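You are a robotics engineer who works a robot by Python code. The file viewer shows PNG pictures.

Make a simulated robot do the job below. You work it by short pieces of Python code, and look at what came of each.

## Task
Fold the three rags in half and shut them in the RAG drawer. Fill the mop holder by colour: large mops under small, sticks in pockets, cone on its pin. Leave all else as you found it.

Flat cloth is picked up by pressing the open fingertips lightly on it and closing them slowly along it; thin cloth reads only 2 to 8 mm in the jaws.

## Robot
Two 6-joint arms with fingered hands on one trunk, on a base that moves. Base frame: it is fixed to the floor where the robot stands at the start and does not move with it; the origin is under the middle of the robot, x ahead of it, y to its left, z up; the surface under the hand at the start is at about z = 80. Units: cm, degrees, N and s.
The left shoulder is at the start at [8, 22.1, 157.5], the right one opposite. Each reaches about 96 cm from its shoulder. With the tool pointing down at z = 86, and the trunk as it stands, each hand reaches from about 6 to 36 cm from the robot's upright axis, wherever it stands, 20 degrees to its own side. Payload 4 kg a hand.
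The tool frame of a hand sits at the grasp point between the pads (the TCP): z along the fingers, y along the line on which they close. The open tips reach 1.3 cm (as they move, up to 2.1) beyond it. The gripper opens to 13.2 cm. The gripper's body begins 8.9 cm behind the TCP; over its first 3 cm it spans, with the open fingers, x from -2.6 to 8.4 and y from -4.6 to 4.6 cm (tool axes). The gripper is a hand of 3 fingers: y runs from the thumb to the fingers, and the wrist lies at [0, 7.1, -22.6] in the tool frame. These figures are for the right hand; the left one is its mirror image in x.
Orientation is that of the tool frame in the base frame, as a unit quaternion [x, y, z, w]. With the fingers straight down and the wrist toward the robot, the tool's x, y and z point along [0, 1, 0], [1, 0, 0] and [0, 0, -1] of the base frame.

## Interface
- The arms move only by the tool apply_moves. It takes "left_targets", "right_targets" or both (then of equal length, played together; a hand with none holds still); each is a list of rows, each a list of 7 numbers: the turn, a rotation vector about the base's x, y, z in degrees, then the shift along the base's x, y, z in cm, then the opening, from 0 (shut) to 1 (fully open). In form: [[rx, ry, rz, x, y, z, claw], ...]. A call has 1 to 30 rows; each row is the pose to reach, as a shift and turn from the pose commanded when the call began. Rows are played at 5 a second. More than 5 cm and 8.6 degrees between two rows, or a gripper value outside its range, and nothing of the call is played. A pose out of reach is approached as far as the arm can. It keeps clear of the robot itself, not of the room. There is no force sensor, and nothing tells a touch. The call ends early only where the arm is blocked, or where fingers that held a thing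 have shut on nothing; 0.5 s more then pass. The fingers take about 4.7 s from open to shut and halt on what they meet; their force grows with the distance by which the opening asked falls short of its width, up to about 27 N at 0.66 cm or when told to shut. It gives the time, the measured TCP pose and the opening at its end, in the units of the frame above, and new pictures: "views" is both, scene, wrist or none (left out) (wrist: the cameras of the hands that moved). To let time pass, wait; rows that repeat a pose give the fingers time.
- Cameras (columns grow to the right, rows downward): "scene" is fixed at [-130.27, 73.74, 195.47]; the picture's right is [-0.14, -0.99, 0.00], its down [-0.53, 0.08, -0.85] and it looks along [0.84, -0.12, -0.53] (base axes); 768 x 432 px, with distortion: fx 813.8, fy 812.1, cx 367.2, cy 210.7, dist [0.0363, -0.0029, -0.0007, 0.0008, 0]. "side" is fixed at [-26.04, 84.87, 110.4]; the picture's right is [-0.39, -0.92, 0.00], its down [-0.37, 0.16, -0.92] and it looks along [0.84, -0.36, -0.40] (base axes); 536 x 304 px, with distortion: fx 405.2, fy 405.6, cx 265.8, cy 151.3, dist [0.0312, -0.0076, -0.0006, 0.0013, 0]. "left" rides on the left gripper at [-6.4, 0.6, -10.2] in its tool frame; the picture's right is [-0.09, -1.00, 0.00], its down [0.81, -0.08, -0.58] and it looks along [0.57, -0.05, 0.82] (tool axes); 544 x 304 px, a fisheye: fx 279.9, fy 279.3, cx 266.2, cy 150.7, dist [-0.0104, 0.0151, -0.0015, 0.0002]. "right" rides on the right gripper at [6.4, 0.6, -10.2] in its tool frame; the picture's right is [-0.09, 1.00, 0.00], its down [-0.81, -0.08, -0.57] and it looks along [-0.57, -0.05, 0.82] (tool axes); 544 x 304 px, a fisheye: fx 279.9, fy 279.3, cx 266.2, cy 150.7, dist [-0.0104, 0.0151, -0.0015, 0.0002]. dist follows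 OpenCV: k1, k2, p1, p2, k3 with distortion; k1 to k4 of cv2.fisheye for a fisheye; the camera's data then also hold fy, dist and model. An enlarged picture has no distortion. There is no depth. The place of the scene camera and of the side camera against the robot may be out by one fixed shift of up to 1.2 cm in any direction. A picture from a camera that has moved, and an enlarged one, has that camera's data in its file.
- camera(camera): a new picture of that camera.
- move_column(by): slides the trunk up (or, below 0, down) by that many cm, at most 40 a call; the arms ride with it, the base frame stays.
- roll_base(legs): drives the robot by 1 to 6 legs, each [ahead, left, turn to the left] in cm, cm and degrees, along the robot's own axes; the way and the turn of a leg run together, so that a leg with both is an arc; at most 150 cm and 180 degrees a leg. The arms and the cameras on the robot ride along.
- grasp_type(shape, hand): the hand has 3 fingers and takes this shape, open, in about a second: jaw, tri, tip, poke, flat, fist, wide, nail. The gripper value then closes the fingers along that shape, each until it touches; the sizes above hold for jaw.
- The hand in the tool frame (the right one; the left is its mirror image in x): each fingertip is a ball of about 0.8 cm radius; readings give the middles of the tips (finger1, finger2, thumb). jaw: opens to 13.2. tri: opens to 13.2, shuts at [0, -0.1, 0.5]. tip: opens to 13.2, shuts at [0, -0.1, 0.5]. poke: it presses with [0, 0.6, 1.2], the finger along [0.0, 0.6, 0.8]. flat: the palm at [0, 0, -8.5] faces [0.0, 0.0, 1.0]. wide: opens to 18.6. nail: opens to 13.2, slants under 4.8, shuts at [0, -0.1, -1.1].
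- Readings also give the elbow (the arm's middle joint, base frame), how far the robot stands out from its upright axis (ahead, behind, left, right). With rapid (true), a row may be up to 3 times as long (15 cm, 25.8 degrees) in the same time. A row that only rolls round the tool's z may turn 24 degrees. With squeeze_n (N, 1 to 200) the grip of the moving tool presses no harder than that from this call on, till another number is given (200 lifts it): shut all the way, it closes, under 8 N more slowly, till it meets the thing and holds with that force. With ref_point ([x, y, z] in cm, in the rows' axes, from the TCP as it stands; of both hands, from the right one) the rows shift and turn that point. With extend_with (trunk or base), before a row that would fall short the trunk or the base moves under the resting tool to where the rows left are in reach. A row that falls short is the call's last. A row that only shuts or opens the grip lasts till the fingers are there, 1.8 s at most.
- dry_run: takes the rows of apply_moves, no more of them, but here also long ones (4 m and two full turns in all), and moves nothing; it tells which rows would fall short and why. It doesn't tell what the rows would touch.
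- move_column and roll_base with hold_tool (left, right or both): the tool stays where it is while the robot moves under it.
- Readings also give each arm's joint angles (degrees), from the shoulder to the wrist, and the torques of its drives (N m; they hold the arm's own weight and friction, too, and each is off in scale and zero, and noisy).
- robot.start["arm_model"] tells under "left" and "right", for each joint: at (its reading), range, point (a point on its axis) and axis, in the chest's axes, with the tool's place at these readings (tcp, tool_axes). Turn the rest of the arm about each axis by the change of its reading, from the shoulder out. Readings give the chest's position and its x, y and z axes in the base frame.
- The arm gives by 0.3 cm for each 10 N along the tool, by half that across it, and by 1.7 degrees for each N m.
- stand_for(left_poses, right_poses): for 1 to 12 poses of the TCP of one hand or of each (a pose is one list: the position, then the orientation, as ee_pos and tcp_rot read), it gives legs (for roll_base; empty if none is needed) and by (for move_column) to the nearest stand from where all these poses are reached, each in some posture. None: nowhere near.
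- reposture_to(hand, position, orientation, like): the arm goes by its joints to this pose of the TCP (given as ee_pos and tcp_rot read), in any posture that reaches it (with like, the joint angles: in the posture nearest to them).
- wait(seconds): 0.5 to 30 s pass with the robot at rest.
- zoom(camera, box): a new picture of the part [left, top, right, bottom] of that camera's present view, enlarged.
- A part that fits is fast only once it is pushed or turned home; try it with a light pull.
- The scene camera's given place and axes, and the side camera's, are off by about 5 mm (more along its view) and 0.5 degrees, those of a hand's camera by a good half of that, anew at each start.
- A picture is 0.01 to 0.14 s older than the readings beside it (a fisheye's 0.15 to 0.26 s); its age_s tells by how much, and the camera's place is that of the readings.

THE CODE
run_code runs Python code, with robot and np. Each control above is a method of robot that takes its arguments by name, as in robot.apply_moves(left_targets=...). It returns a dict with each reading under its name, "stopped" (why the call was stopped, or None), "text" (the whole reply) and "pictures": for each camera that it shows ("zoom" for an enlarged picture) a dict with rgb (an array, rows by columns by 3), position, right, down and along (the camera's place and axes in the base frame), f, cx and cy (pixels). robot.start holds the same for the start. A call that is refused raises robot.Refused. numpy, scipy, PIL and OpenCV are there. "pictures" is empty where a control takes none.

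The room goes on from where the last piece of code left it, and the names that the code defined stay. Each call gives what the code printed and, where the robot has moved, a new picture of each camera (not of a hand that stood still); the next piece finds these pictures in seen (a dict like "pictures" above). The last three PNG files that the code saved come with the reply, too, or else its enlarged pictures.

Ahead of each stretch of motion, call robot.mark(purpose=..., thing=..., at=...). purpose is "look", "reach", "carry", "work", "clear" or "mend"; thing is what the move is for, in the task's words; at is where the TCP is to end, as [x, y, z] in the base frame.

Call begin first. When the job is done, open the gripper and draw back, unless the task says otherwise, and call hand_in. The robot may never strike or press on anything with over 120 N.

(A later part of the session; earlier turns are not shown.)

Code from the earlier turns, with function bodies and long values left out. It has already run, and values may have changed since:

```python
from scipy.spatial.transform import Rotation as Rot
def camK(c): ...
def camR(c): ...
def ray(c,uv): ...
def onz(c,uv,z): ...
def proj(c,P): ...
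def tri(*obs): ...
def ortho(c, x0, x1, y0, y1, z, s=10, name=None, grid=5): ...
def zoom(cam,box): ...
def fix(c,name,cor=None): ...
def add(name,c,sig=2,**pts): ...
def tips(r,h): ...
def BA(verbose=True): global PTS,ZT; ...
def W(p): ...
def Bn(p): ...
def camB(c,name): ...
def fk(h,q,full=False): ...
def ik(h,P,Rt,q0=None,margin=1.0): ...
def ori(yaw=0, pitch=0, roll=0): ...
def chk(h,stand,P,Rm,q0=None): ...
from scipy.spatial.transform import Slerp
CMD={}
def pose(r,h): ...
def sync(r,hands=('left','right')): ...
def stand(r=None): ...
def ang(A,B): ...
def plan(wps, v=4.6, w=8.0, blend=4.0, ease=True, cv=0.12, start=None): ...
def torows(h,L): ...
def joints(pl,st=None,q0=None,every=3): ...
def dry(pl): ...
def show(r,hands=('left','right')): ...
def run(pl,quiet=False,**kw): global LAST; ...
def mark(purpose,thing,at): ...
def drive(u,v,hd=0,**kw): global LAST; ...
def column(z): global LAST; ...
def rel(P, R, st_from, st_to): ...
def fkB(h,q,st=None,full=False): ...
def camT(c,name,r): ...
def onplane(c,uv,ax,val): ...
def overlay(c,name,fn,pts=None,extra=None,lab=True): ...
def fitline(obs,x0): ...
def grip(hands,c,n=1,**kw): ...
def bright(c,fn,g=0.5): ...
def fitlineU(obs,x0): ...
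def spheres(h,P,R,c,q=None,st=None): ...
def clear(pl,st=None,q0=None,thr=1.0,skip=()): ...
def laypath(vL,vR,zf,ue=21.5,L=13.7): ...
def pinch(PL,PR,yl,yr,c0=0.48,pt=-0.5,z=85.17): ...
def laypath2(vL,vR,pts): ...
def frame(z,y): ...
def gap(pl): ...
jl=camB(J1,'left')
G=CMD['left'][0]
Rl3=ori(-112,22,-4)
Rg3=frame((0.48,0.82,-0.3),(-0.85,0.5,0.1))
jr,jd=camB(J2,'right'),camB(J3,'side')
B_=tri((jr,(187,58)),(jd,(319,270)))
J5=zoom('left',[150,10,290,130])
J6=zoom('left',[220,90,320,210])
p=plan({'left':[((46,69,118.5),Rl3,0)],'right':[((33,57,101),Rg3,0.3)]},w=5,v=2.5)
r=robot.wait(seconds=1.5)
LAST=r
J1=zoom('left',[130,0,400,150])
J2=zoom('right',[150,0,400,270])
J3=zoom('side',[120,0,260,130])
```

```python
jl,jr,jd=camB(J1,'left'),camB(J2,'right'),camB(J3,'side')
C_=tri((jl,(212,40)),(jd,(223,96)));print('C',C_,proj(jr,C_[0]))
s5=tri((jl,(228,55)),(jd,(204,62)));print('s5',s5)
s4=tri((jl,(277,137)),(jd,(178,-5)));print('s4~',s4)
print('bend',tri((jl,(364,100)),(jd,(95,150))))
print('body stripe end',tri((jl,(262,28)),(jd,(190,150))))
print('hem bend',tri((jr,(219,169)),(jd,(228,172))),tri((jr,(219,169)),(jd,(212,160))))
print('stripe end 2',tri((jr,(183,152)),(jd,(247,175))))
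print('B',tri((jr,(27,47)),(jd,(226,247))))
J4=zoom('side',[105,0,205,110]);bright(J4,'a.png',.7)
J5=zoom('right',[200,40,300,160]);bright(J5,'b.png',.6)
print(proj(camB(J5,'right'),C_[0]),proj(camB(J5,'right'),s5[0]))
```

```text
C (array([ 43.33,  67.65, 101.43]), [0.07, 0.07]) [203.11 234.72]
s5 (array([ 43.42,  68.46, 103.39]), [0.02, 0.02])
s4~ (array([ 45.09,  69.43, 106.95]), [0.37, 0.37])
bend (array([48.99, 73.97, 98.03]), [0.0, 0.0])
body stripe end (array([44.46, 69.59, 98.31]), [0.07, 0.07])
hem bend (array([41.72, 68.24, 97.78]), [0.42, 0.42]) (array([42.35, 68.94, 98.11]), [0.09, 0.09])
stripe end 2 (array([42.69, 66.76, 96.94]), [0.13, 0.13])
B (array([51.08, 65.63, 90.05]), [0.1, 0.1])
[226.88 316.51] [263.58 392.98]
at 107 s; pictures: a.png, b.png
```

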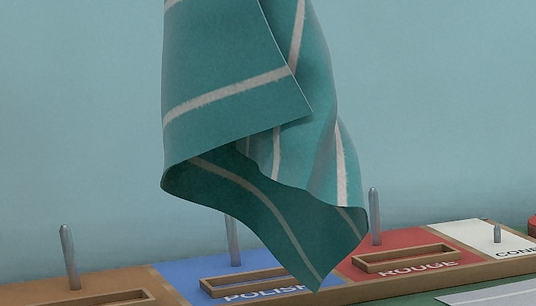

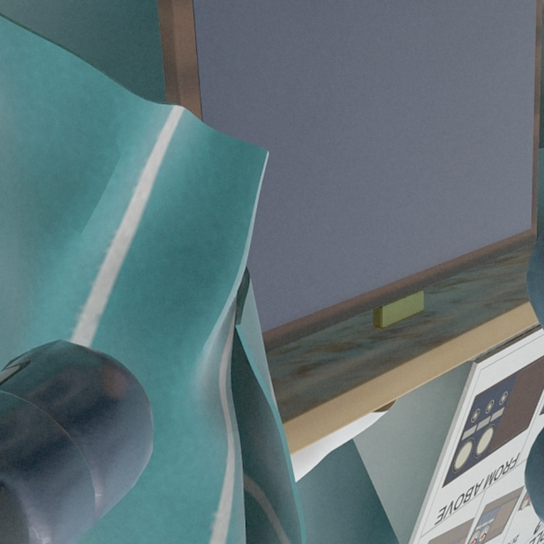

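```python
def curve(c1,p1,c2,p2):
    p2=np.array(p2,float);t=np.linspace(0,len(p2)-1,120);dd=np.c_[np.interp(t,range(len(p2)),p2[:,0]),np.interp(t,range(len(p2)),p2[:,1])]
    for a in p1:
        res=[tri((c1,a),(c2,b)) for b in dd];i=int(np.argmin([r[1][0] for r in res]));print(a,res[i][0],res[i][1][0],dd[i].round())
j4=camB(J4,'side')
print('edge side+right');curve(j4,[(312,112),(292,75),(277,45),(260,8)],jr,[(203,235),(213,232),(220,265),(229,305),(237,350),(243,395),(245,440)])
print('edge side+left');curve(j4,[(312,112),(292,75),(277,45),(260,8)],jl,[(212,40),(228,55),(248,80),(264,105),(275,137),(290,175),(310,215),(313,250),(322,300)])
print('edge right+left');curve(jr,[(229,305),(237,350),(243,395)],jl,[(212,40),(228,55),(248,80),(264,105),(275,137),(290,175),(310,215),(313,250),(322,300),(345,380)])
print('body stripe');curve(j4,[(277,130),(293,60),(300,25),(303,3)],jl,[(262,28),(243,72),(222,105),(212,140),(209,185),(211,230)])
print('body stripe r');curve(jr,[(205,250),(205,300),(196,340),(178,405)],jl,[(262,28),(243,72),(222,105),(212,140),(209,185),(211,230),(220,290)])
J6=zoom('right',[215,90,285,230]);bright(J6,'a.png',.5)
J7=zoom('left',[220,0,320,110]);bright(J7,'b.png',.5)
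```

```text
edge side+right
(312, 112) [ 42.73  67.8  101.57] 0.02 [214. 236.]
(292, 75) [ 43.24  68.44 103.31] 0.0 [220. 264.]
(277, 45) [ 43.6   68.92 104.67] 0.02 [224. 284.]
(260, 8) [ 43.98  69.42 106.38] 0.02 [230. 308.]
edge side+left
(312, 112) [ 43.31  67.66 101.5 ] 0.07 [212.  40.]
(292, 75) [ 43.4   68.39 103.3 ] 0.0 [227.  54.]
(277, 45) [ 43.65  68.91 104.69] 0.01 [242.  72.]
(260, 8) [ 43.93  69.44 106.36] 0.0 [258.  96.]
edge right+left
(229, 305) [ 43.96  69.41 106.17] 0.01 [257.  94.]
(237, 350) [ 44.58  70.02 109.53] 0.01 [282. 155.]
(243, 395) [ 45.32  70.58 113.27] 0.01 [312. 238.]
body stripe
(277, 130) [ 44.54  69.05 100.59] 0.0 [251.  54.]
(293, 60) [ 44.67  67.84 103.85] 0.01 [225. 100.]
(300, 25) [ 45.22  67.12 105.42] 0.0 [213. 138.]
(303, 3) [ 47.5   66.07 106.3 ] 0.02 [210. 207.]
body stripe r
(205, 250) [ 44.37  68.76 102.51] 0.01 [244.  70.]
(205, 300) [ 44.37  67.8  105.3 ] 0.0 [221. 109.]
(196, 340) [ 45.17  67.12 107.63] 0.01 [210. 166.]
(178, 405) [ 47.46  66.65 112.05] 0.12 [220. 290.]
at 107 s; pictures: a.png, b.png
```

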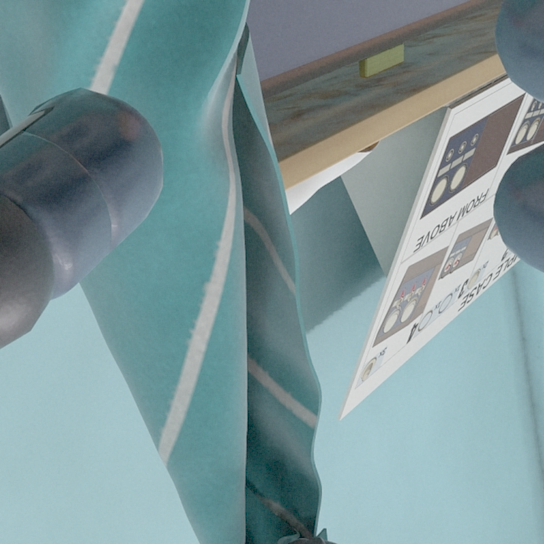

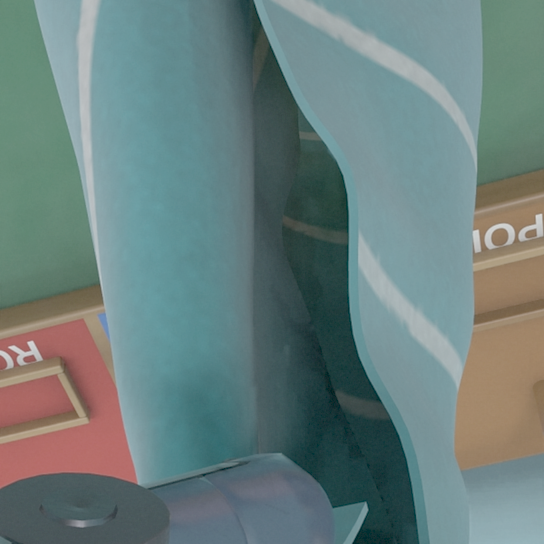

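```python
dv=np.array([0.62,0.78,0]);nv=np.array([0.78,-0.62,0])
Rg4=frame((0.64,0.76,-0.12),(-0.76,0.64,0.0));c4=0.5
th=np.array([0,-(13.2*c4/2+.95),.4])
E=np.array([44.65,70.05,110.0])
T0=E+0.75*nv-3.2*dv
P0=T0-Rg4@th;print(P0)
p=plan({'right':[(P0-2*dv+[0,0,-3],Rg4,c4,3),(P0,Rg4,c4,2)]})
joints(p);dry(p);print(gap({'left':[CMD['left']]*len(p['right']),'right':p['right']}))
pl2=plan({'right':[(P0+4.6*dv,Rg4,c4,2)]},start={'right':[P0,Rg4,c4]})
eL=fkB('left',LAST['left_joint angles'],None,True)[2]
print(eL[3],eL[5],P0+Rg4@[0,7.1,-22.6])
```

```text
[ 39.74  69.52 110.05]
right 8 rows maxerr 0.00 maxstep 12 min [ -32.  -11.  111.  -39.  -37. -103.] max [-13.   3. 119.   6. -31. -59.] end [-32.   3. 111. -38. -37. -60.]
every row is in reach
right fingertips at the last pose, as now bent (base frame): [[26.1, 76.8, 108.7], [26.2, 77.0, 111.1], [31.0, 73.9, 110.0]]
[19.6, 17.3, 14.8, 12.4, 10.1, 8.1, 6.8, 6.3]
[ 13.18  71.61 113.67] [ 35.04  63.74 139.06] [ 19.86  56.93 112.76]
at 107 s; pictures: scene, side
```

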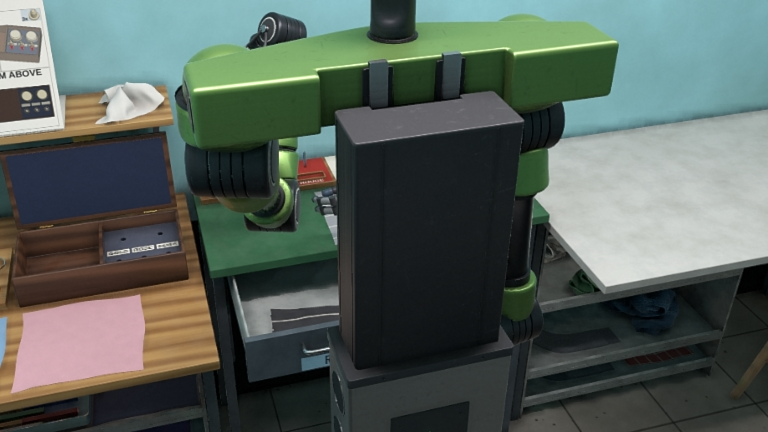

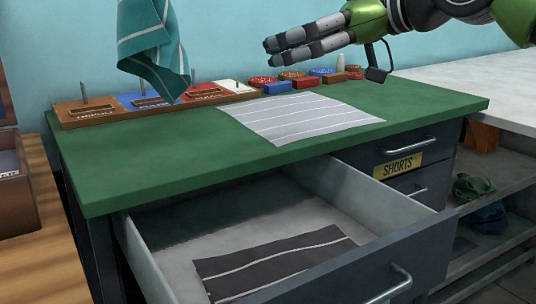

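```python
dry({'right':p['right']+pl2['right']})
mark('mend','teal rag',P0+4.6*dv)
r=run(p)
J7=zoom('left',[170,0,330,130]);bright(J7,'b.png',.6)
J6=zoom('right',[130,40,300,210]);bright(J6,'a.png',.6)
print(Bn(tips(LAST,'right')))
```

```text
every row is in reach
right fingertips at the last pose, as now bent (base frame): [[28.4, 80.8, 108.7], [28.5, 81.0, 111.1], [33.2, 77.9, 110.0]]
right P [ 39.77  69.65 110.  ] dP [ 0.02  0.12 -0.05] dang 0.2 w 6.62 q [-31.4, 3.5, 0.0, 111.6, -37.2, -36.7, -61.1] tq [0.37, 11.09, -0.12, 8.24, -0.07, 0.73, 0.13]
t 109.5 stand [-21.14  58.89 139.    -0.2 ] stopped None
[[ 36.94  72.66 108.7 ]
 [ 37.01  72.75 111.17]
 [ 43.22  67.26 109.96]]
at 110 s; pictures: scene, right, side, b.png, a.png
```

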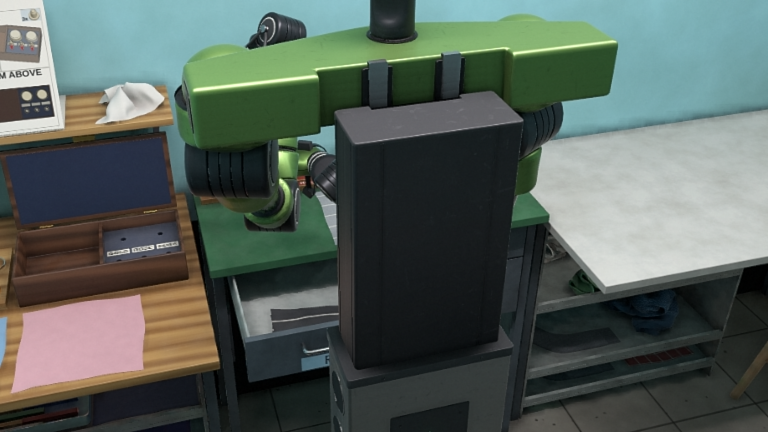

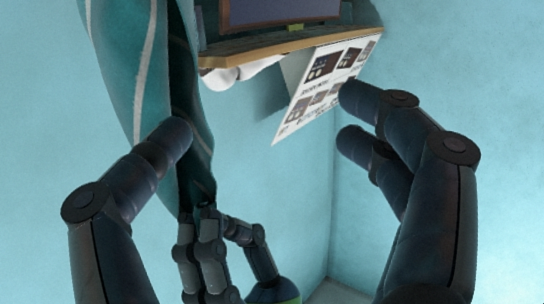

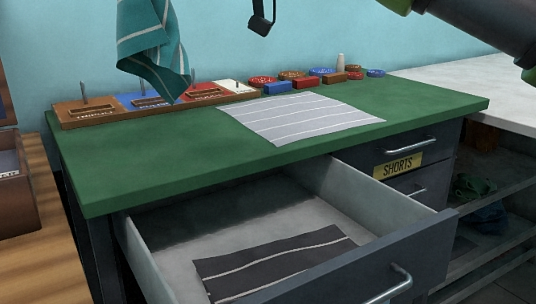

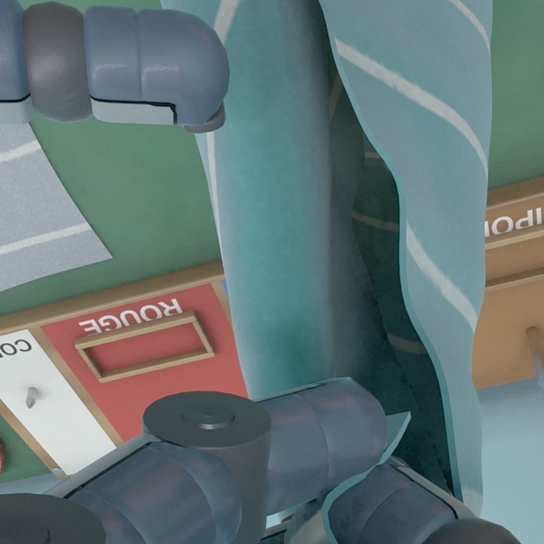

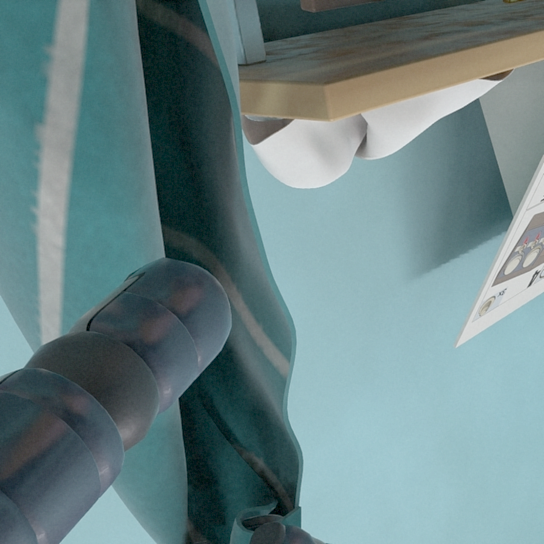

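```python
r=run(plan({'right':[(P0+4.6*dv+[0,0,0.3],Rg4,c4,0.8)]}))
J7=zoom('left',[170,0,330,130]);bright(J7,'b.png',.6)
J6=zoom('right',[90,0,300,210]);bright(J6,'a.png',.6)
print(Bn(tips(LAST,'right')))
```

```text
right P [ 42.68  73.18 110.29] dP [ 0.08  0.07 -0.06] dang 0.2 w 6.62 q [-33.4, 9.9, 0.0, 104.1, -40.9, -37.1, -57.5] tq [-0.49, 13.25, -0.1, 8.37, -0.22, 0.7, 0.17]
t 111.6 stand [-21.14  58.89 139.    -0.2 ] stopped None
[[ 39.86  76.2  108.99]
 [ 39.93  76.29 111.46]
 [ 46.13  70.79 110.25]]
at 112 s; pictures: scene, right, side, b.png, a.png
```

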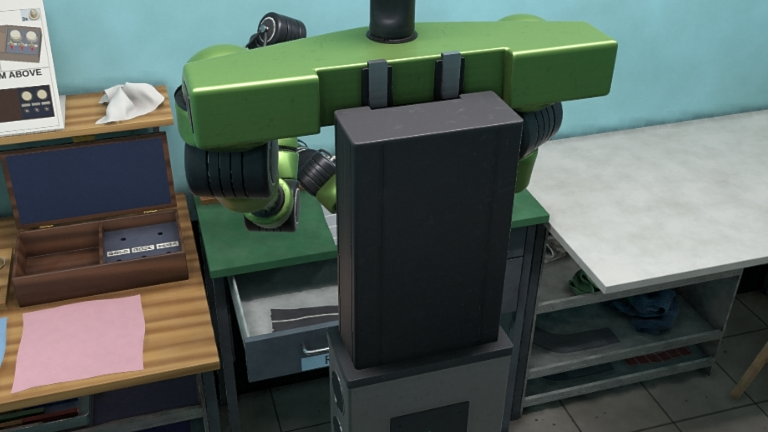

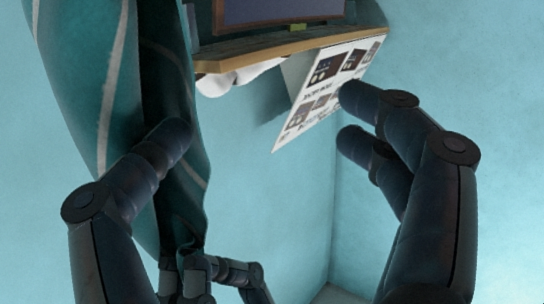

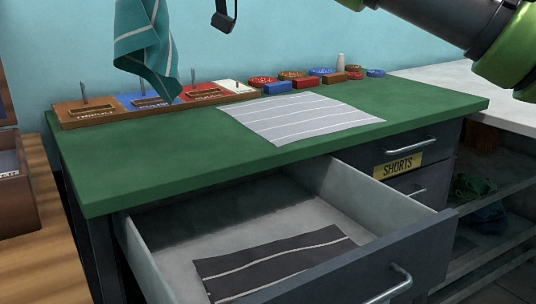

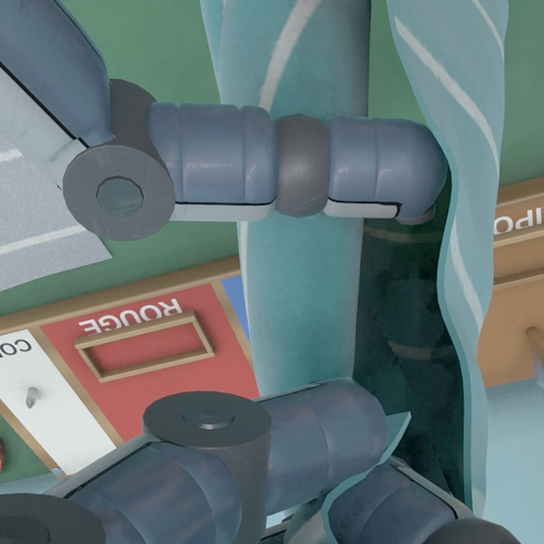

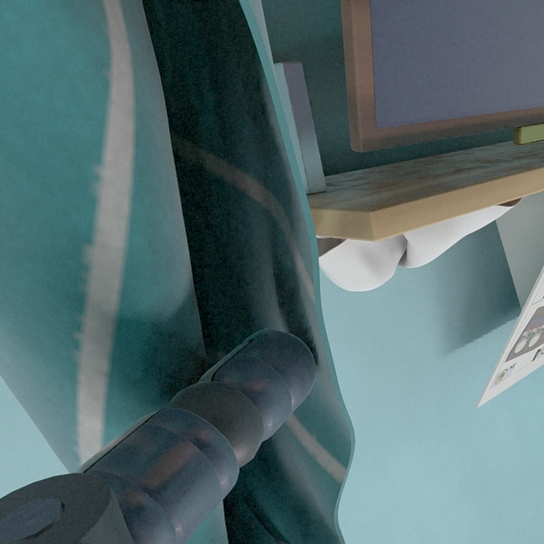

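```python
T1=np.array([44.9,70.1,103.6]);P1=T1-Rg4@th
r=run(plan({'right':[(CMD['right'][0]+[0.1,-0.1,-2.5],Rg4,c4,1.0),(P1,Rg4,c4,1.0)]},blend=1))
J7=zoom('left',[170,0,330,90]);bright(J7,'b.png',.6)
J6=zoom('right',[90,0,300,210]);bright(J6,'a.png',.6)
J4=zoom('side',[105,0,225,110]);bright(J4,'c.png',.7)
print(Bn(tips(LAST,'right')))
```

```text
right P [ 41.42  72.59 103.6 ] dP [ 0.03  0.06 -0.05] dang 0.2 w 6.62 q [-33.7, 5.7, 0.0, 98.0, -52.6, -30.1, -43.7] tq [-0.4, 12.2, -0.11, 8.11, -0.25, 0.64, 0.2]
t 114.1 stand [-21.14  58.89 139.    -0.2 ] stopped None
[[ 38.6   75.61 102.3 ]
 [ 38.67  75.7  104.77]
 [ 44.87  70.2  103.56]]
at 114 s; pictures: scene, right, side, b.png, a.png, c.png
```

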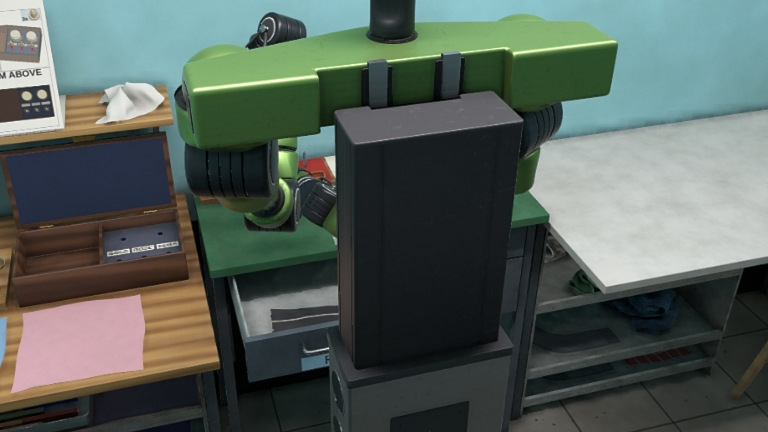

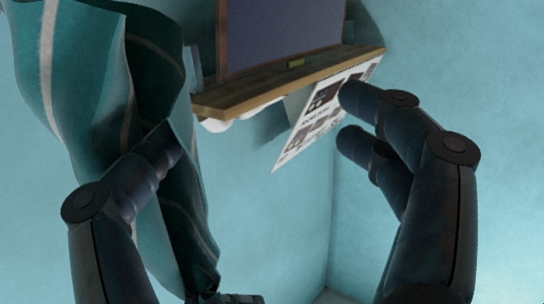

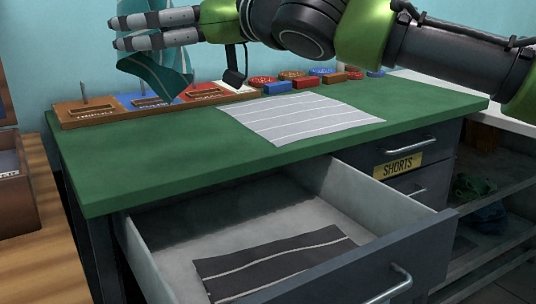

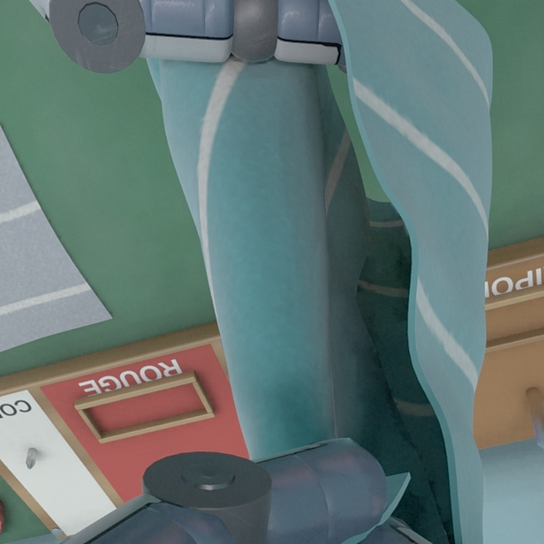

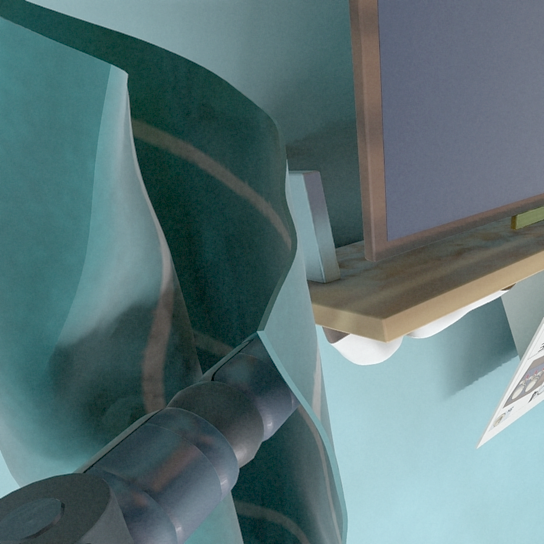

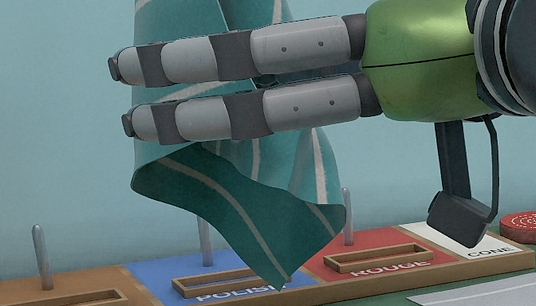

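```python
T2=T1-1.0*nv+0.7*dv+[0,0,-0.1]
L=[]
for f in np.linspace(0,1,14)[1:]:
    c=c4*(1-f);T=T1+(T2-T1)*f;L.append([T-Rg4@np.array([0,-(13.2*c/2+.95-0.4*f),.4]),Rg4,c])
r=run({'right':L+[L[-1]]*2});print(r['right_fingertips'])
J6=zoom('right',[150,20,370,240]);bright(J6,'a.png',.6)
J4=zoom('side',[105,0,225,110]);bright(J4,'c.png',.7)
```

```text
right P [ 43.88  71.35 103.49] dP [-0.    0.03 -0.06] dang 0.2 w 0.0 q [-30.5, 7.8, 0.0, 95.2, -49.3, -27.3, -46.6] tq [-0.27, 13.46, -0.12, 8.4, -0.16, 0.61, 0.17]
t 117.7 stand [-21.14  58.89 139.    -0.2 ] stopped None
[[1.24, 0.21, 0.52], [-1.22, 0.21, 0.51], [-0.06, -1.04, 0.32]]
at 118 s; pictures: scene, right, side, a.png, c.png
```

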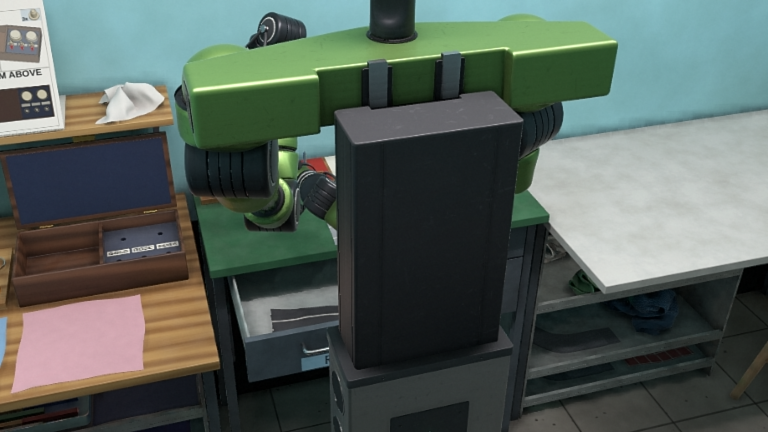

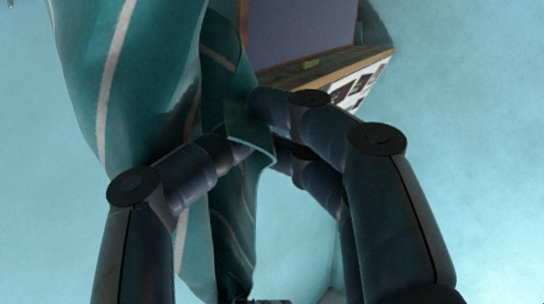

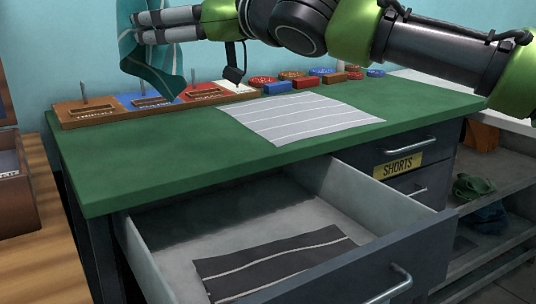

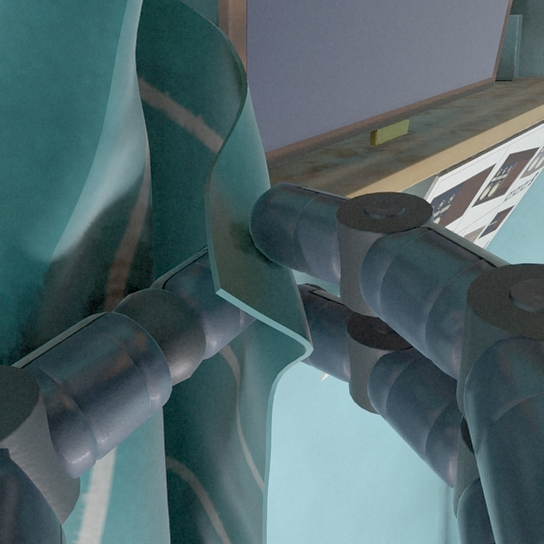

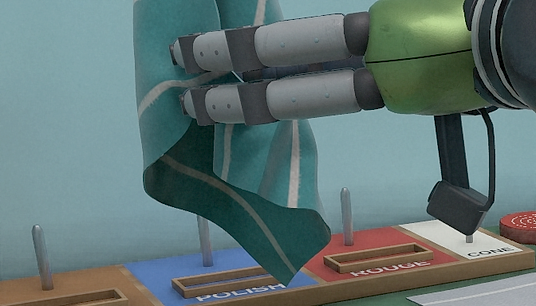

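```python
st=stand();qa=np.array(LAST['left_joint angles'])
PLe=np.array([42,72.5,114.0]);RLe=ori(156,18,0)
qb,e=chk('left',st,PLe,RLe,[-5,25,0,115,10,-85,165]);print(qb,e)
PL0=CMD['left'][0].copy();PR0=CMD['right'][0].copy();RR0=CMD['right'][1].copy()
RRe=ori(172,18,14);slR=Slerp([0,1],Rot.from_matrix([RR0,RRe]))
from scipy.interpolate import PchipInterpolator as PC
d0=PR0-PL0;print(d0,np.linalg.norm(d0))
offs=PC([0,.18,.42,.7,1],[d0,[-5.0,0.3,-13.6],[-5.2,-6,-12.0],[-2.5,-14.0,-7.0],[0,-18.3,0]])
posL=PC([0,.6,1],[PL0,[44,71,118],PLe])
n=42;ss=np.arange(1,n+1)/n;ss=np.interp(ss,[0,.05,.93,1],[0,.035,.96,1])
LL=[];LR=[]
for s in ss:
    R=fkB('left',qa+(qb-qa)*s)[1]
    LL.append([posL(s),R,0]);LR.append([posL(s)+offs(s),slR(np.clip((s-.15)/.85,0,1)).as_matrix(),0])
pu={'left':LL,'right':LR}
print(max(ang(a[1],b[1]) for a,b in zip([CMD['left']]+LL,LL)),max(ang(a[1],b[1]) for a,b in zip(LR,LR[1:])))
joints(pu);clear(pu,thr=3);print(gap(pu));print([round(float(np.linalg.norm(a[0]-b[0])),1) for a,b in zip(LL,LR)])
def armgap(pl):
    q={h:np.array(LAST[h+'_joint angles']) for h in pl};out=[]
    for i in range(len(pl['left'])):
        S={}
        for h in pl:
            q[h]=chk(h,st,pl[h][i][0],pl[h][i][1],q[h])[0];S[h]=spheres(h,*pl[h][i],q[h],st)
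        out.append(round(float(min(np.linalg.norm(x-y)-r-s for _,x,r in S['left'] for _,y,s in S['right'])),1))
    return out
print(armgap(pu));dry(pu)
```

```text
[ -7.39  26.36   0.   119.67   8.91 -89.75 165.54] 3.6499644516057805e-10
[ -2.12   2.32 -14.95] 15.278569842129775
7.281168719132065 2.0334398319340727
left 42 rows maxerr 0.00 maxstep 8 min [ -26.   15.  104.  -47. -111. -111.] max [ -7.  40. 123.   9. -90. 166.] end [ -7.  26. 120.   9. -90. 166.]
right 42 rows maxerr 0.00 maxstep 5 min [ -32.    3.   96.  -50.  -88. -152.] max [-17.  27. 121.  -7. -28. -46.] end [ -18.   27.  117.  -13.  -88. -152.]
left near: {}
right near: {}
[10.3, 10.4, 10.6, 10.9, 10.6, 9.7, 8.7, 7.5, 6.3, 5.3, 4.4, 3.6, 3.0, 2.4, 2.0, 1.7, 1.4, 1.3, 1.4, 1.5, 1.8, 2.2, 2.6, 2.9, 2.8, 2.8, 2.9, 3.1, 3.3, 3.7, 4.1, 4.4, 4.8, 5.4, 6.1, 6.8, 7.3, 7.7, 8.2, 8.5, 8.8, 9.2]
[15.2, 15.1, 15.0, 14.9, 14.8, 14.7, 14.6, 14.5, 14.3, 14.2, 14.1, 14.1, 14.1, 14.1, 14.2, 14.3, 14.3, 14.4, 14.5, 14.6, 14.6, 14.7, 14.8, 15.0, 15.2, 15.3, 15.5, 15.7, 15.9, 16.1, 16.3, 16.5, 16.7, 16.9, 17.1, 17.4, 17.6, 17.8, 18.0, 18.1, 18.2, 18.3]
[5.5, 5.6, 5.5, 5.4, 5.4, 5.5, 5.7, 5.9, 6.3, 5.3, 4.4, 3.6, 3.0, 2.4, 2.0, 1.7, 1.4, 1.3, 1.4, 1.5, 1.8, 2.2, 2.6, 2.9, 2.8, 2.8, 2.9, 3.1, 3.3, 3.7, 4.1, 4.4, 4.8, 5.4, 6.1, 6.8, 7.3, 7.7, 8.2, 8.5, 8.8, 9.2]
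every row is in reach
left fingertips at the last pose, as now bent (base frame): [[32.6, 78.1, 118.0], [30.9, 78.1, 116.2], [32.0, 77.4, 116.9]]
right fingertips at the last pose, as now bent (base frame): [[31.8, 62.1, 109.8], [31.8, 63.9, 111.3], [32.6, 62.7, 110.9]]
at 119 s; pictures: scene, side
```

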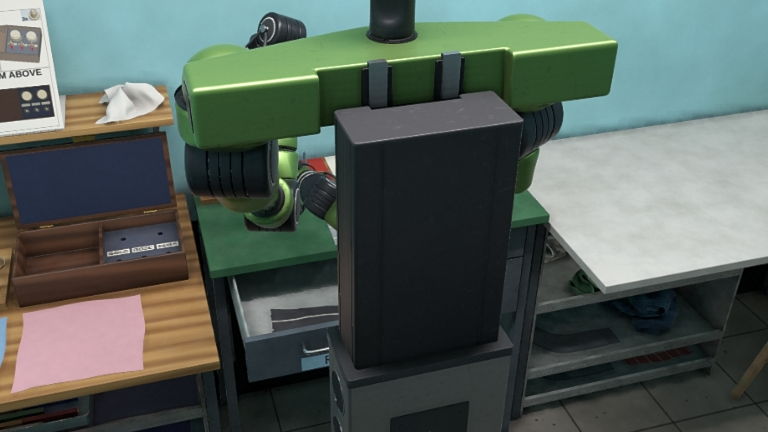

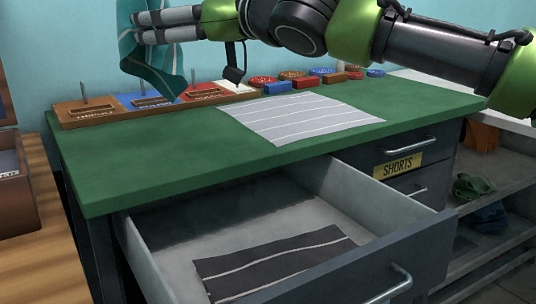

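```python
def mk(offp,t0,RRe):
    offs=PC([0,.18,.42,.7,1],offp);slR=Slerp([0,1],Rot.from_matrix([RR0,RRe]));LL=[];LR=[]
    for s in ss:
        R=fkB('left',qa+(qb-qa)*s)[1]
        LL.append([posL(s),R,0]);LR.append([posL(s)+offs(s),slR(np.clip((s-t0)/(1-t0),0,1)**1.3).as_matrix(),0])
    return {'left':LL,'right':LR}
a,b=pu['left'][17],pu['right'][17]
print(sorted((round(float(np.linalg.norm(x-y)-r-s),1),n1,n2) for n1,x,r in spheres('left',*a) for n2,y,s in spheres('right',*b))[:4])
pu=mk([d0,[-4.2,0.3,-14.0],[-3.8,-4.5,-13.6],[-1.5,-13.0,-9.0],[0,-18.3,0]],0.38,RRe)
joints(pu);print(armgap(pu));print([round(float(np.linalg.norm(a[0]-b[0])),1) for a,b in zip(pu['left'],pu['right'])])
print(max(ang(a[1],b[1]) for a,b in zip(pu['right'],pu['right'][1:])))
```

```text
[(1.3, 'cam', 'box'), (3.9, 'cam', 'body'), (4.0, 'cam', 'body'), (5.2, 'cam', 'root')]
left 42 rows maxerr 0.00 maxstep 8 min [ -26.   15.  104.  -47. -111. -111.] max [ -7.  40. 123.   9. -90. 166.] end [ -7.  26. 120.   9. -90. 166.]
right 42 rows maxerr 0.00 maxstep 6 min [ -31.    1.   95.  -50.  -88. -152.] max [-15.  27. 119.  -4. -27. -46.] end [ -18.   27.  117.  -13.  -88. -152.]
[5.6, 5.7, 5.6, 5.6, 5.7, 5.8, 6.1, 6.5, 7.0, 6.9, 6.3, 5.8, 5.4, 5.1, 5.0, 5.0, 5.0, 5.1, 5.2, 5.4, 5.6, 5.9, 5.8, 5.7, 5.6, 5.5, 5.4, 5.4, 5.4, 5.5, 5.7, 5.9, 6.3, 6.7, 7.2, 7.7, 7.9, 8.1, 8.4, 8.7, 8.9, 9.2]
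[15.2, 15.1, 15.0, 14.9, 14.8, 14.8, 14.7, 14.6, 14.6, 14.5, 14.5, 14.5, 14.5, 14.6, 14.6, 14.7, 14.8, 14.9, 14.9, 15.0, 15.0, 15.0, 15.1, 15.2, 15.3, 15.5, 15.6, 15.8, 15.9, 16.1, 16.2, 16.4, 16.6, 16.7, 16.9, 17.1, 17.4, 17.6, 17.9, 18.0, 18.2, 18.3]
3.526293191107854
at 119 s; pictures: none, as the robot has not moved
```

```python
mark('mend','teal rag',PLe)
r=run({h:L[:29] for h,L in pu.items()})
J4=zoom('side',[60,0,300,130])
```

```text
left P [ 43.59  71.47 117.45] dP [ 0.06  0.07 -0.03] dang 0.2 w 0.0 q [-25.2, 22.8, 0.0, 118.3, -18.3, -93.3, 92.9] tq [0.55, 16.2, 0.42, 3.88, -0.26, 0.77, -0.05]
right P [ 42.18  58.32 108.62] dP [ 0.1   0.12 -0.03] dang 0.2 w 0.0 q [-15.0, 8.8, 0.0, 118.0, -4.4, -54.8, -117.9] tq [-0.19, 12.34, -0.05, 7.16, 0.15, 0.97, 0.11]
t 126.0 stand [-21.14  58.89 139.    -0.2 ] stopped None
at 126 s; pictures: scene, right, left, side, 193_zoom.png
```

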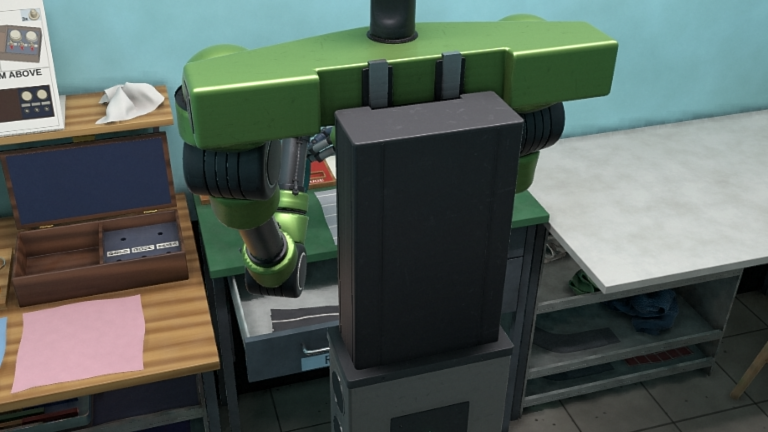

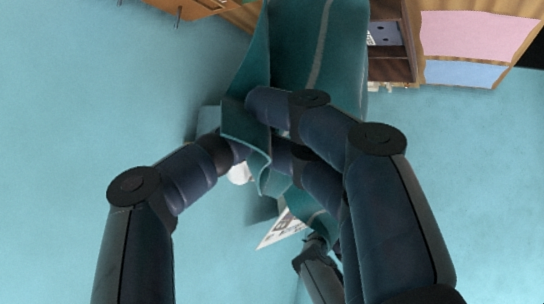

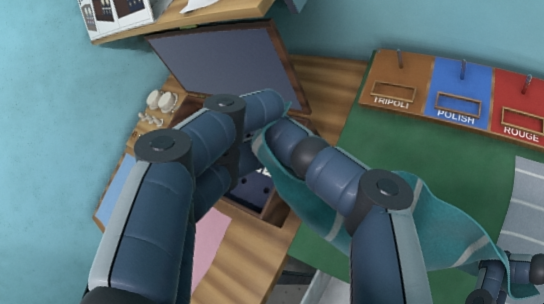

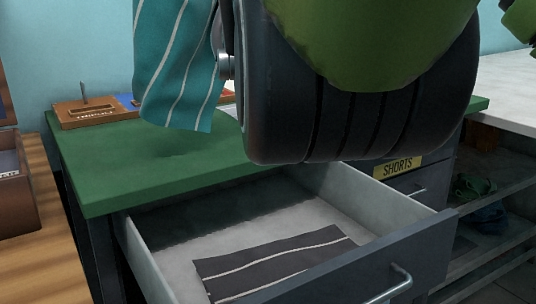

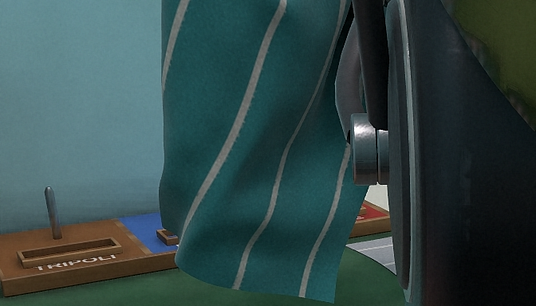

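```python
r=run({h:L[29:] for h,L in pu.items()})
J4=zoom('side',[60,0,300,130]);J1=zoom('left',[130,0,400,304]);J2=zoom('right',[130,0,400,304])
```

```text
left P [ 42.03  72.62 113.94] dP [ 0.03  0.12 -0.06] dang 0.2 w 0.0 q [-7.5, 26.5, 0.0, 120.0, 8.8, -90.0, 165.6] tq [0.57, 17.12, 0.72, 3.69, 0.01, 0.8, -0.03]
right P [ 42.1   54.31 113.98] dP [ 0.1   0.11 -0.02] dang 0.2 w 0.0 q [-18.4, 27.5, 0.0, 116.9, -13.0, -87.8, -151.6] tq [0.0, 17.44, 0.01, 5.59, -0.03, 0.76, 0.05]
t 130.4 stand [-21.14  58.89 139.    -0.2 ] stopped None
at 131 s; pictures: scene, right, left, side, 196_zoom.png, 197_zoom.png, 198_zoom.png
```

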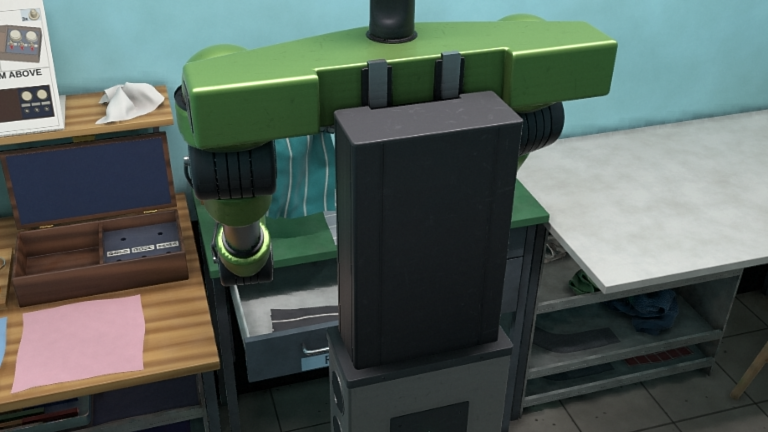

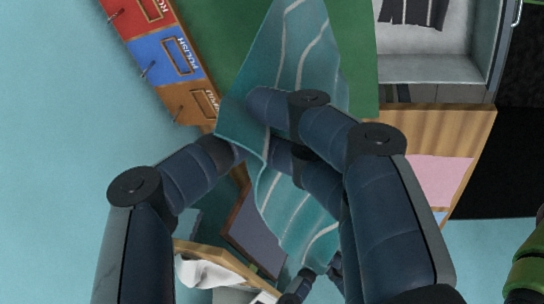

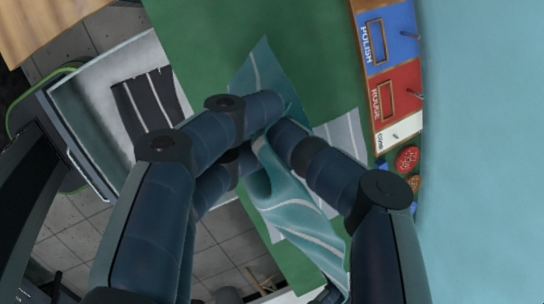

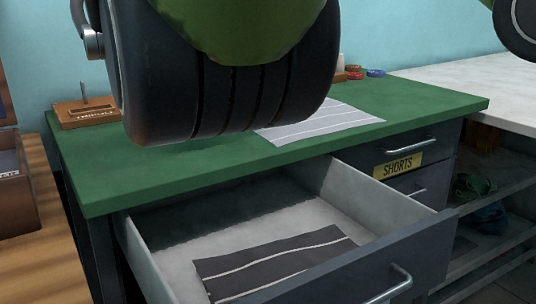

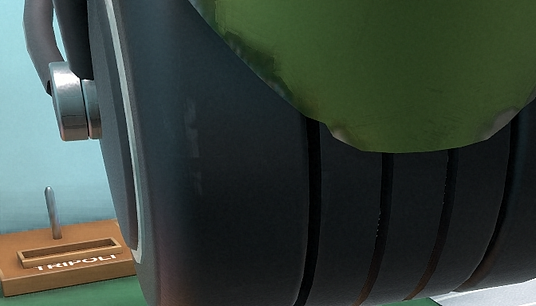

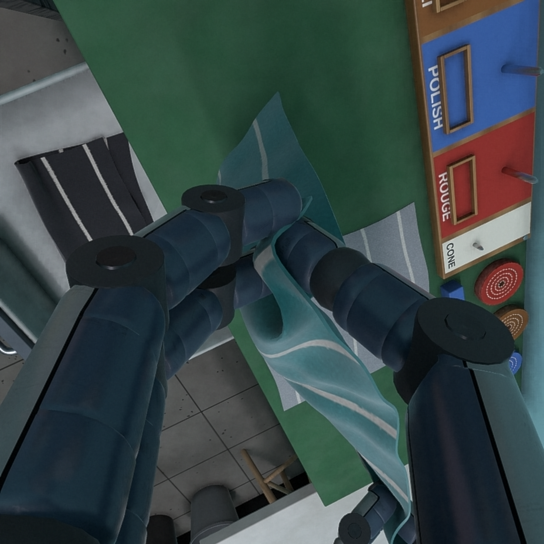

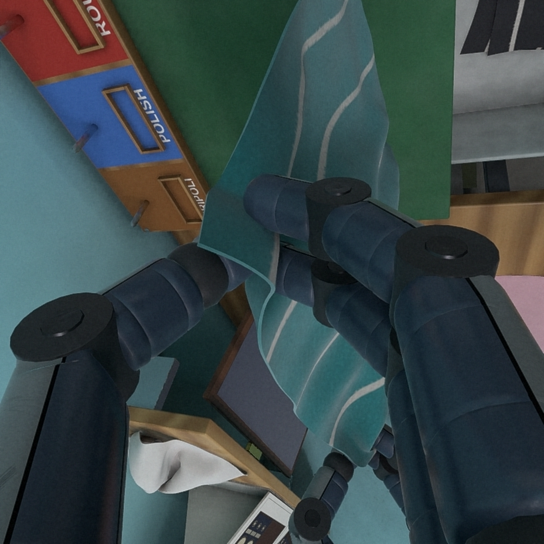

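```python
J3=zoom('scene',[255,120,345,230]);js=camB(J3,'scene');jl,jr=camB(J1,'left'),camB(J2,'right')
J5=zoom('right',[230,0,370,60]);J6=zoom('right',[200,100,370,300]);bright(J3,'a.png',.8);bright(J5,'b.png',.8);bright(J6,'c.png',.8)
for z in (89,90,91,92): print(z,onz(jl,(278,93),z))
print('C tip',onplane(jr,(198,243),2,114.5))
```

```text
89 [49.91 71.32 89.  ]
90 [49.66 71.53 90.  ]
91 [49.4  71.74 91.  ]
92 [49.14 71.95 92.  ]
C tip [ 44.07  53.61 114.5 ]
at 131 s; pictures: a.png, b.png, c.png
```

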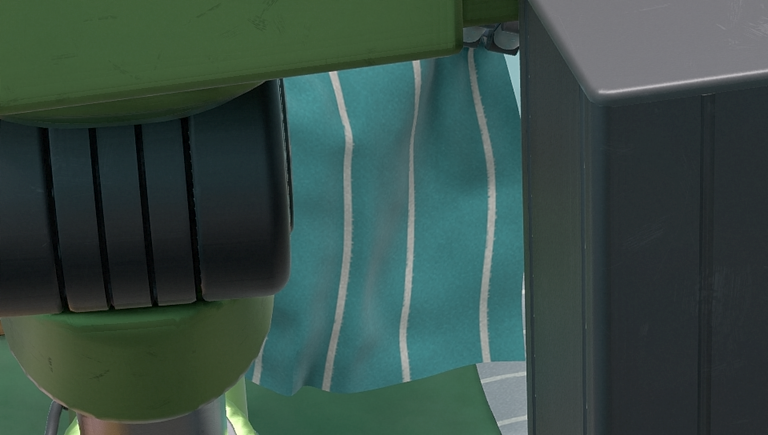

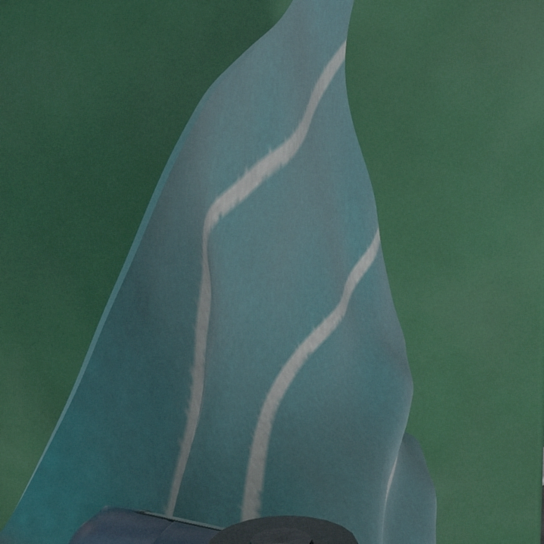

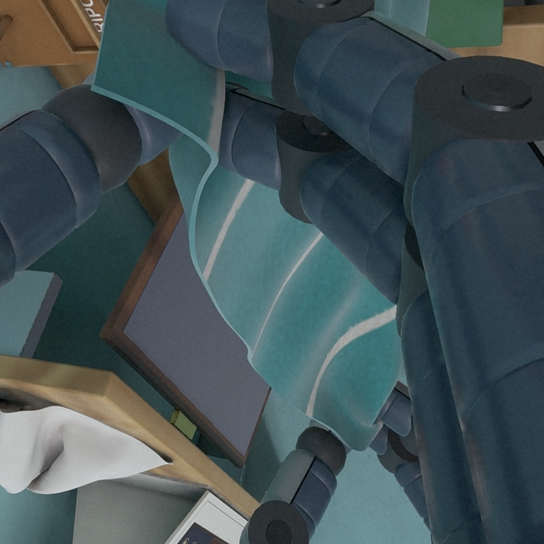

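```python
S2=np.array([-21,37,139,0])
qq={}
for nm,h,P,Rm,q0 in [('hold','left',CMD['left'][0],CMD['left'][1],LAST['left_joint angles']),('hold','right',CMD['right'][0],CMD['right'][1],LAST['right_joint angles']),
  ('top','left',(29,70.3,110),ori(-178,5,15),[15,10,0,120,10,-85,160]),('top','right',(29,49.8,110),ori(178,5,10),[-40,20,0,110,-20,-85,-130]),
  ('mid','left',(19.5,70.3,83),ori(-178,0,8),[15,-10,0,110,10,-65,160]),('mid','right',(19.5,49.8,83),ori(178,0,5),[-50,10,0,90,-30,-65,-120]),
  ('end','left',(30,70.3,73.5),ori(-178,0,0),[15,0,0,80,10,-45,160]),('end','right',(30,49.8,73.5),ori(178,0,0),[-45,10,0,70,-30,-55,-120]),
  ('grey','left',(50.7,49.8,85.2),ori(162),[-10,30,0,60,10,-55,165]),('grey','right',(50,30.5,85.2),ori(176),[-15,30,0,60,-10,-55,-160])]:
    q,e=chk(h,S2,P,Rm,q0);print(nm,h,q.round(),round(e,2))
mark('mend','teal rag',CMD['left'][0])
r=drive(-21,37,0,hold_tool='both')
```

```text
hold left [ 21.  29.   0. 114.  32. -93. 149.] 0.0
hold right [ -41.   40.    0.   93.  -31.  -83. -133.] 0.0
top left [   9.   14.    0.  135.   -5. -102.  163.] 0.0
top right [ -44.   28.    0.  113.  -25. -100. -144.] 0.0
mid left [ 17. -18.   0. 119.   4. -61. 161.] 0.0
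mid right [ -53.    6.    0.   96.  -30.  -75. -123.] 0.0
end left [ 17.  -0.   0.  87.  13. -49. 160.] 0.0
end right [ -44.   21.    0.   59.  -34.  -56. -120.] 0.0
grey left [ -7.  32.   0.  62.   9. -55. 167.] 0.0
grey right [ -16.   33.    0.   59.  -15.  -56. -156.] 0.0
left P [ 42.06  73.04 113.91] dP [0. 0. 0.] dang 0.0 w 0.0 q [21.1, 29.1, 0.0, 115.0, 32.0, -93.5, 149.6] tq [0.95, 17.82, 0.87, 3.91, 0.28, 0.64, 0.09]
right P [ 42.12  54.65 113.97] dP [0. 0. 0.] dang 0.0 w 0.0 q [-40.5, 39.4, 0.0, 93.8, -31.2, -83.1, -133.9] tq [-0.49, 21.54, 0.0, 6.28, -0.33, 0.69, 0.04]
t 136.6 stand [-21.05  37.9  139.     0.1 ] stopped None
at 137 s; pictures: scene, right, left, side
```

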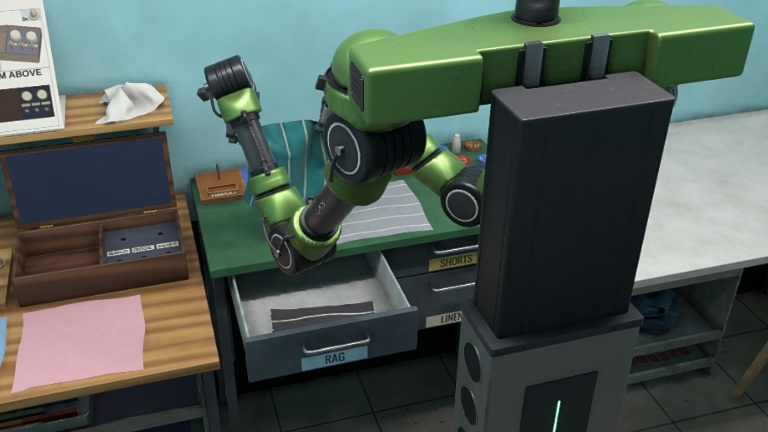

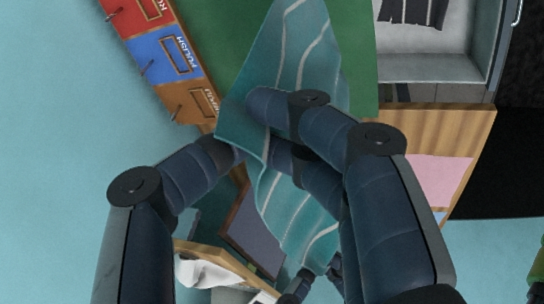

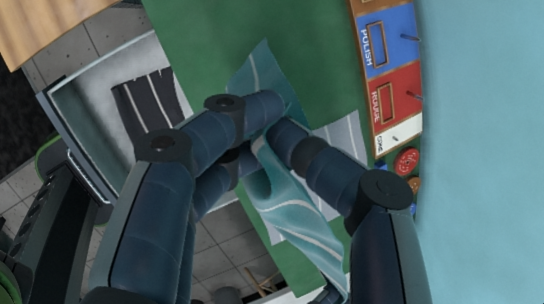

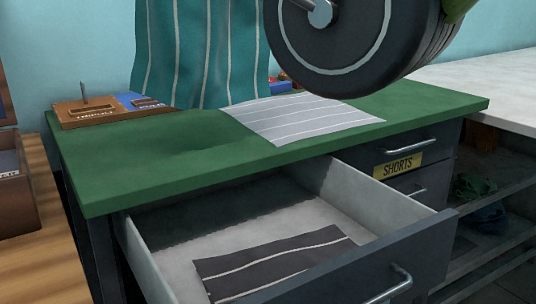

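```python
RLc=ori(-180,4,15);RRc=ori(178,4,12)
p=plan({'left':[((31,70.6,111),RLc,0),((29.5,70.4,104),RLc,0)],'right':[((31,50.5,111),RRc,0),((29.5,50.2,104),RRc,0)]},v=2.2,w=5,blend=2)
joints(p);print(armgap(p))
mark('carry','teal rag',(29.5,70.4,104))
r=run(p)
r=robot.wait(seconds=1.0);LAST=r
J4=zoom('side',[100,0,400,220]);J1=zoom('left',[130,0,400,304]);J2=zoom('right',[130,0,400,304])
```

```text
left 11 rows maxerr 0.00 maxstep 6 min [   8.    7.  117.   -5. -103.  151.] max [ 20.  28. 132.  29. -92. 164.] end [  8.   7. 131.  -5. -92. 164.]
right 11 rows maxerr 0.00 maxstep 3 min [ -41.   21.   95.  -30.  -98. -143.] max [ -40.   38.  111.  -21.  -84. -135.] end [ -41.   21.  110.  -21.  -91. -140.]
[9.0, 8.6, 8.2, 7.8, 7.5, 7.3, 6.7, 6.8, 6.8, 6.8, 6.8]
left P [ 29.52  70.25 104.05] dP [ 0.02 -0.15  0.05] dang 0.2 w 0.0 q [8.1, 7.4, 0.0, 131.2, -5.1, -92.6, 163.4] tq [0.8, 11.76, 0.76, 4.07, -0.44, 0.64, -0.05]
right P [ 29.47  50.07 104.04] dP [-0.03 -0.13  0.04] dang 0.2 w 0.0 q [-41.9, 21.5, 0.0, 110.7, -21.7, -91.4, -139.9] tq [0.33, 15.56, -0.04, 6.55, -0.35, 0.39, -0.1]
t 140.2 stand [-21.05  37.91 139.     0.1 ] stopped None
at 141 s; pictures: scene, right, left, side, 207_zoom.png, 208_zoom.png, 209_zoom.png
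```

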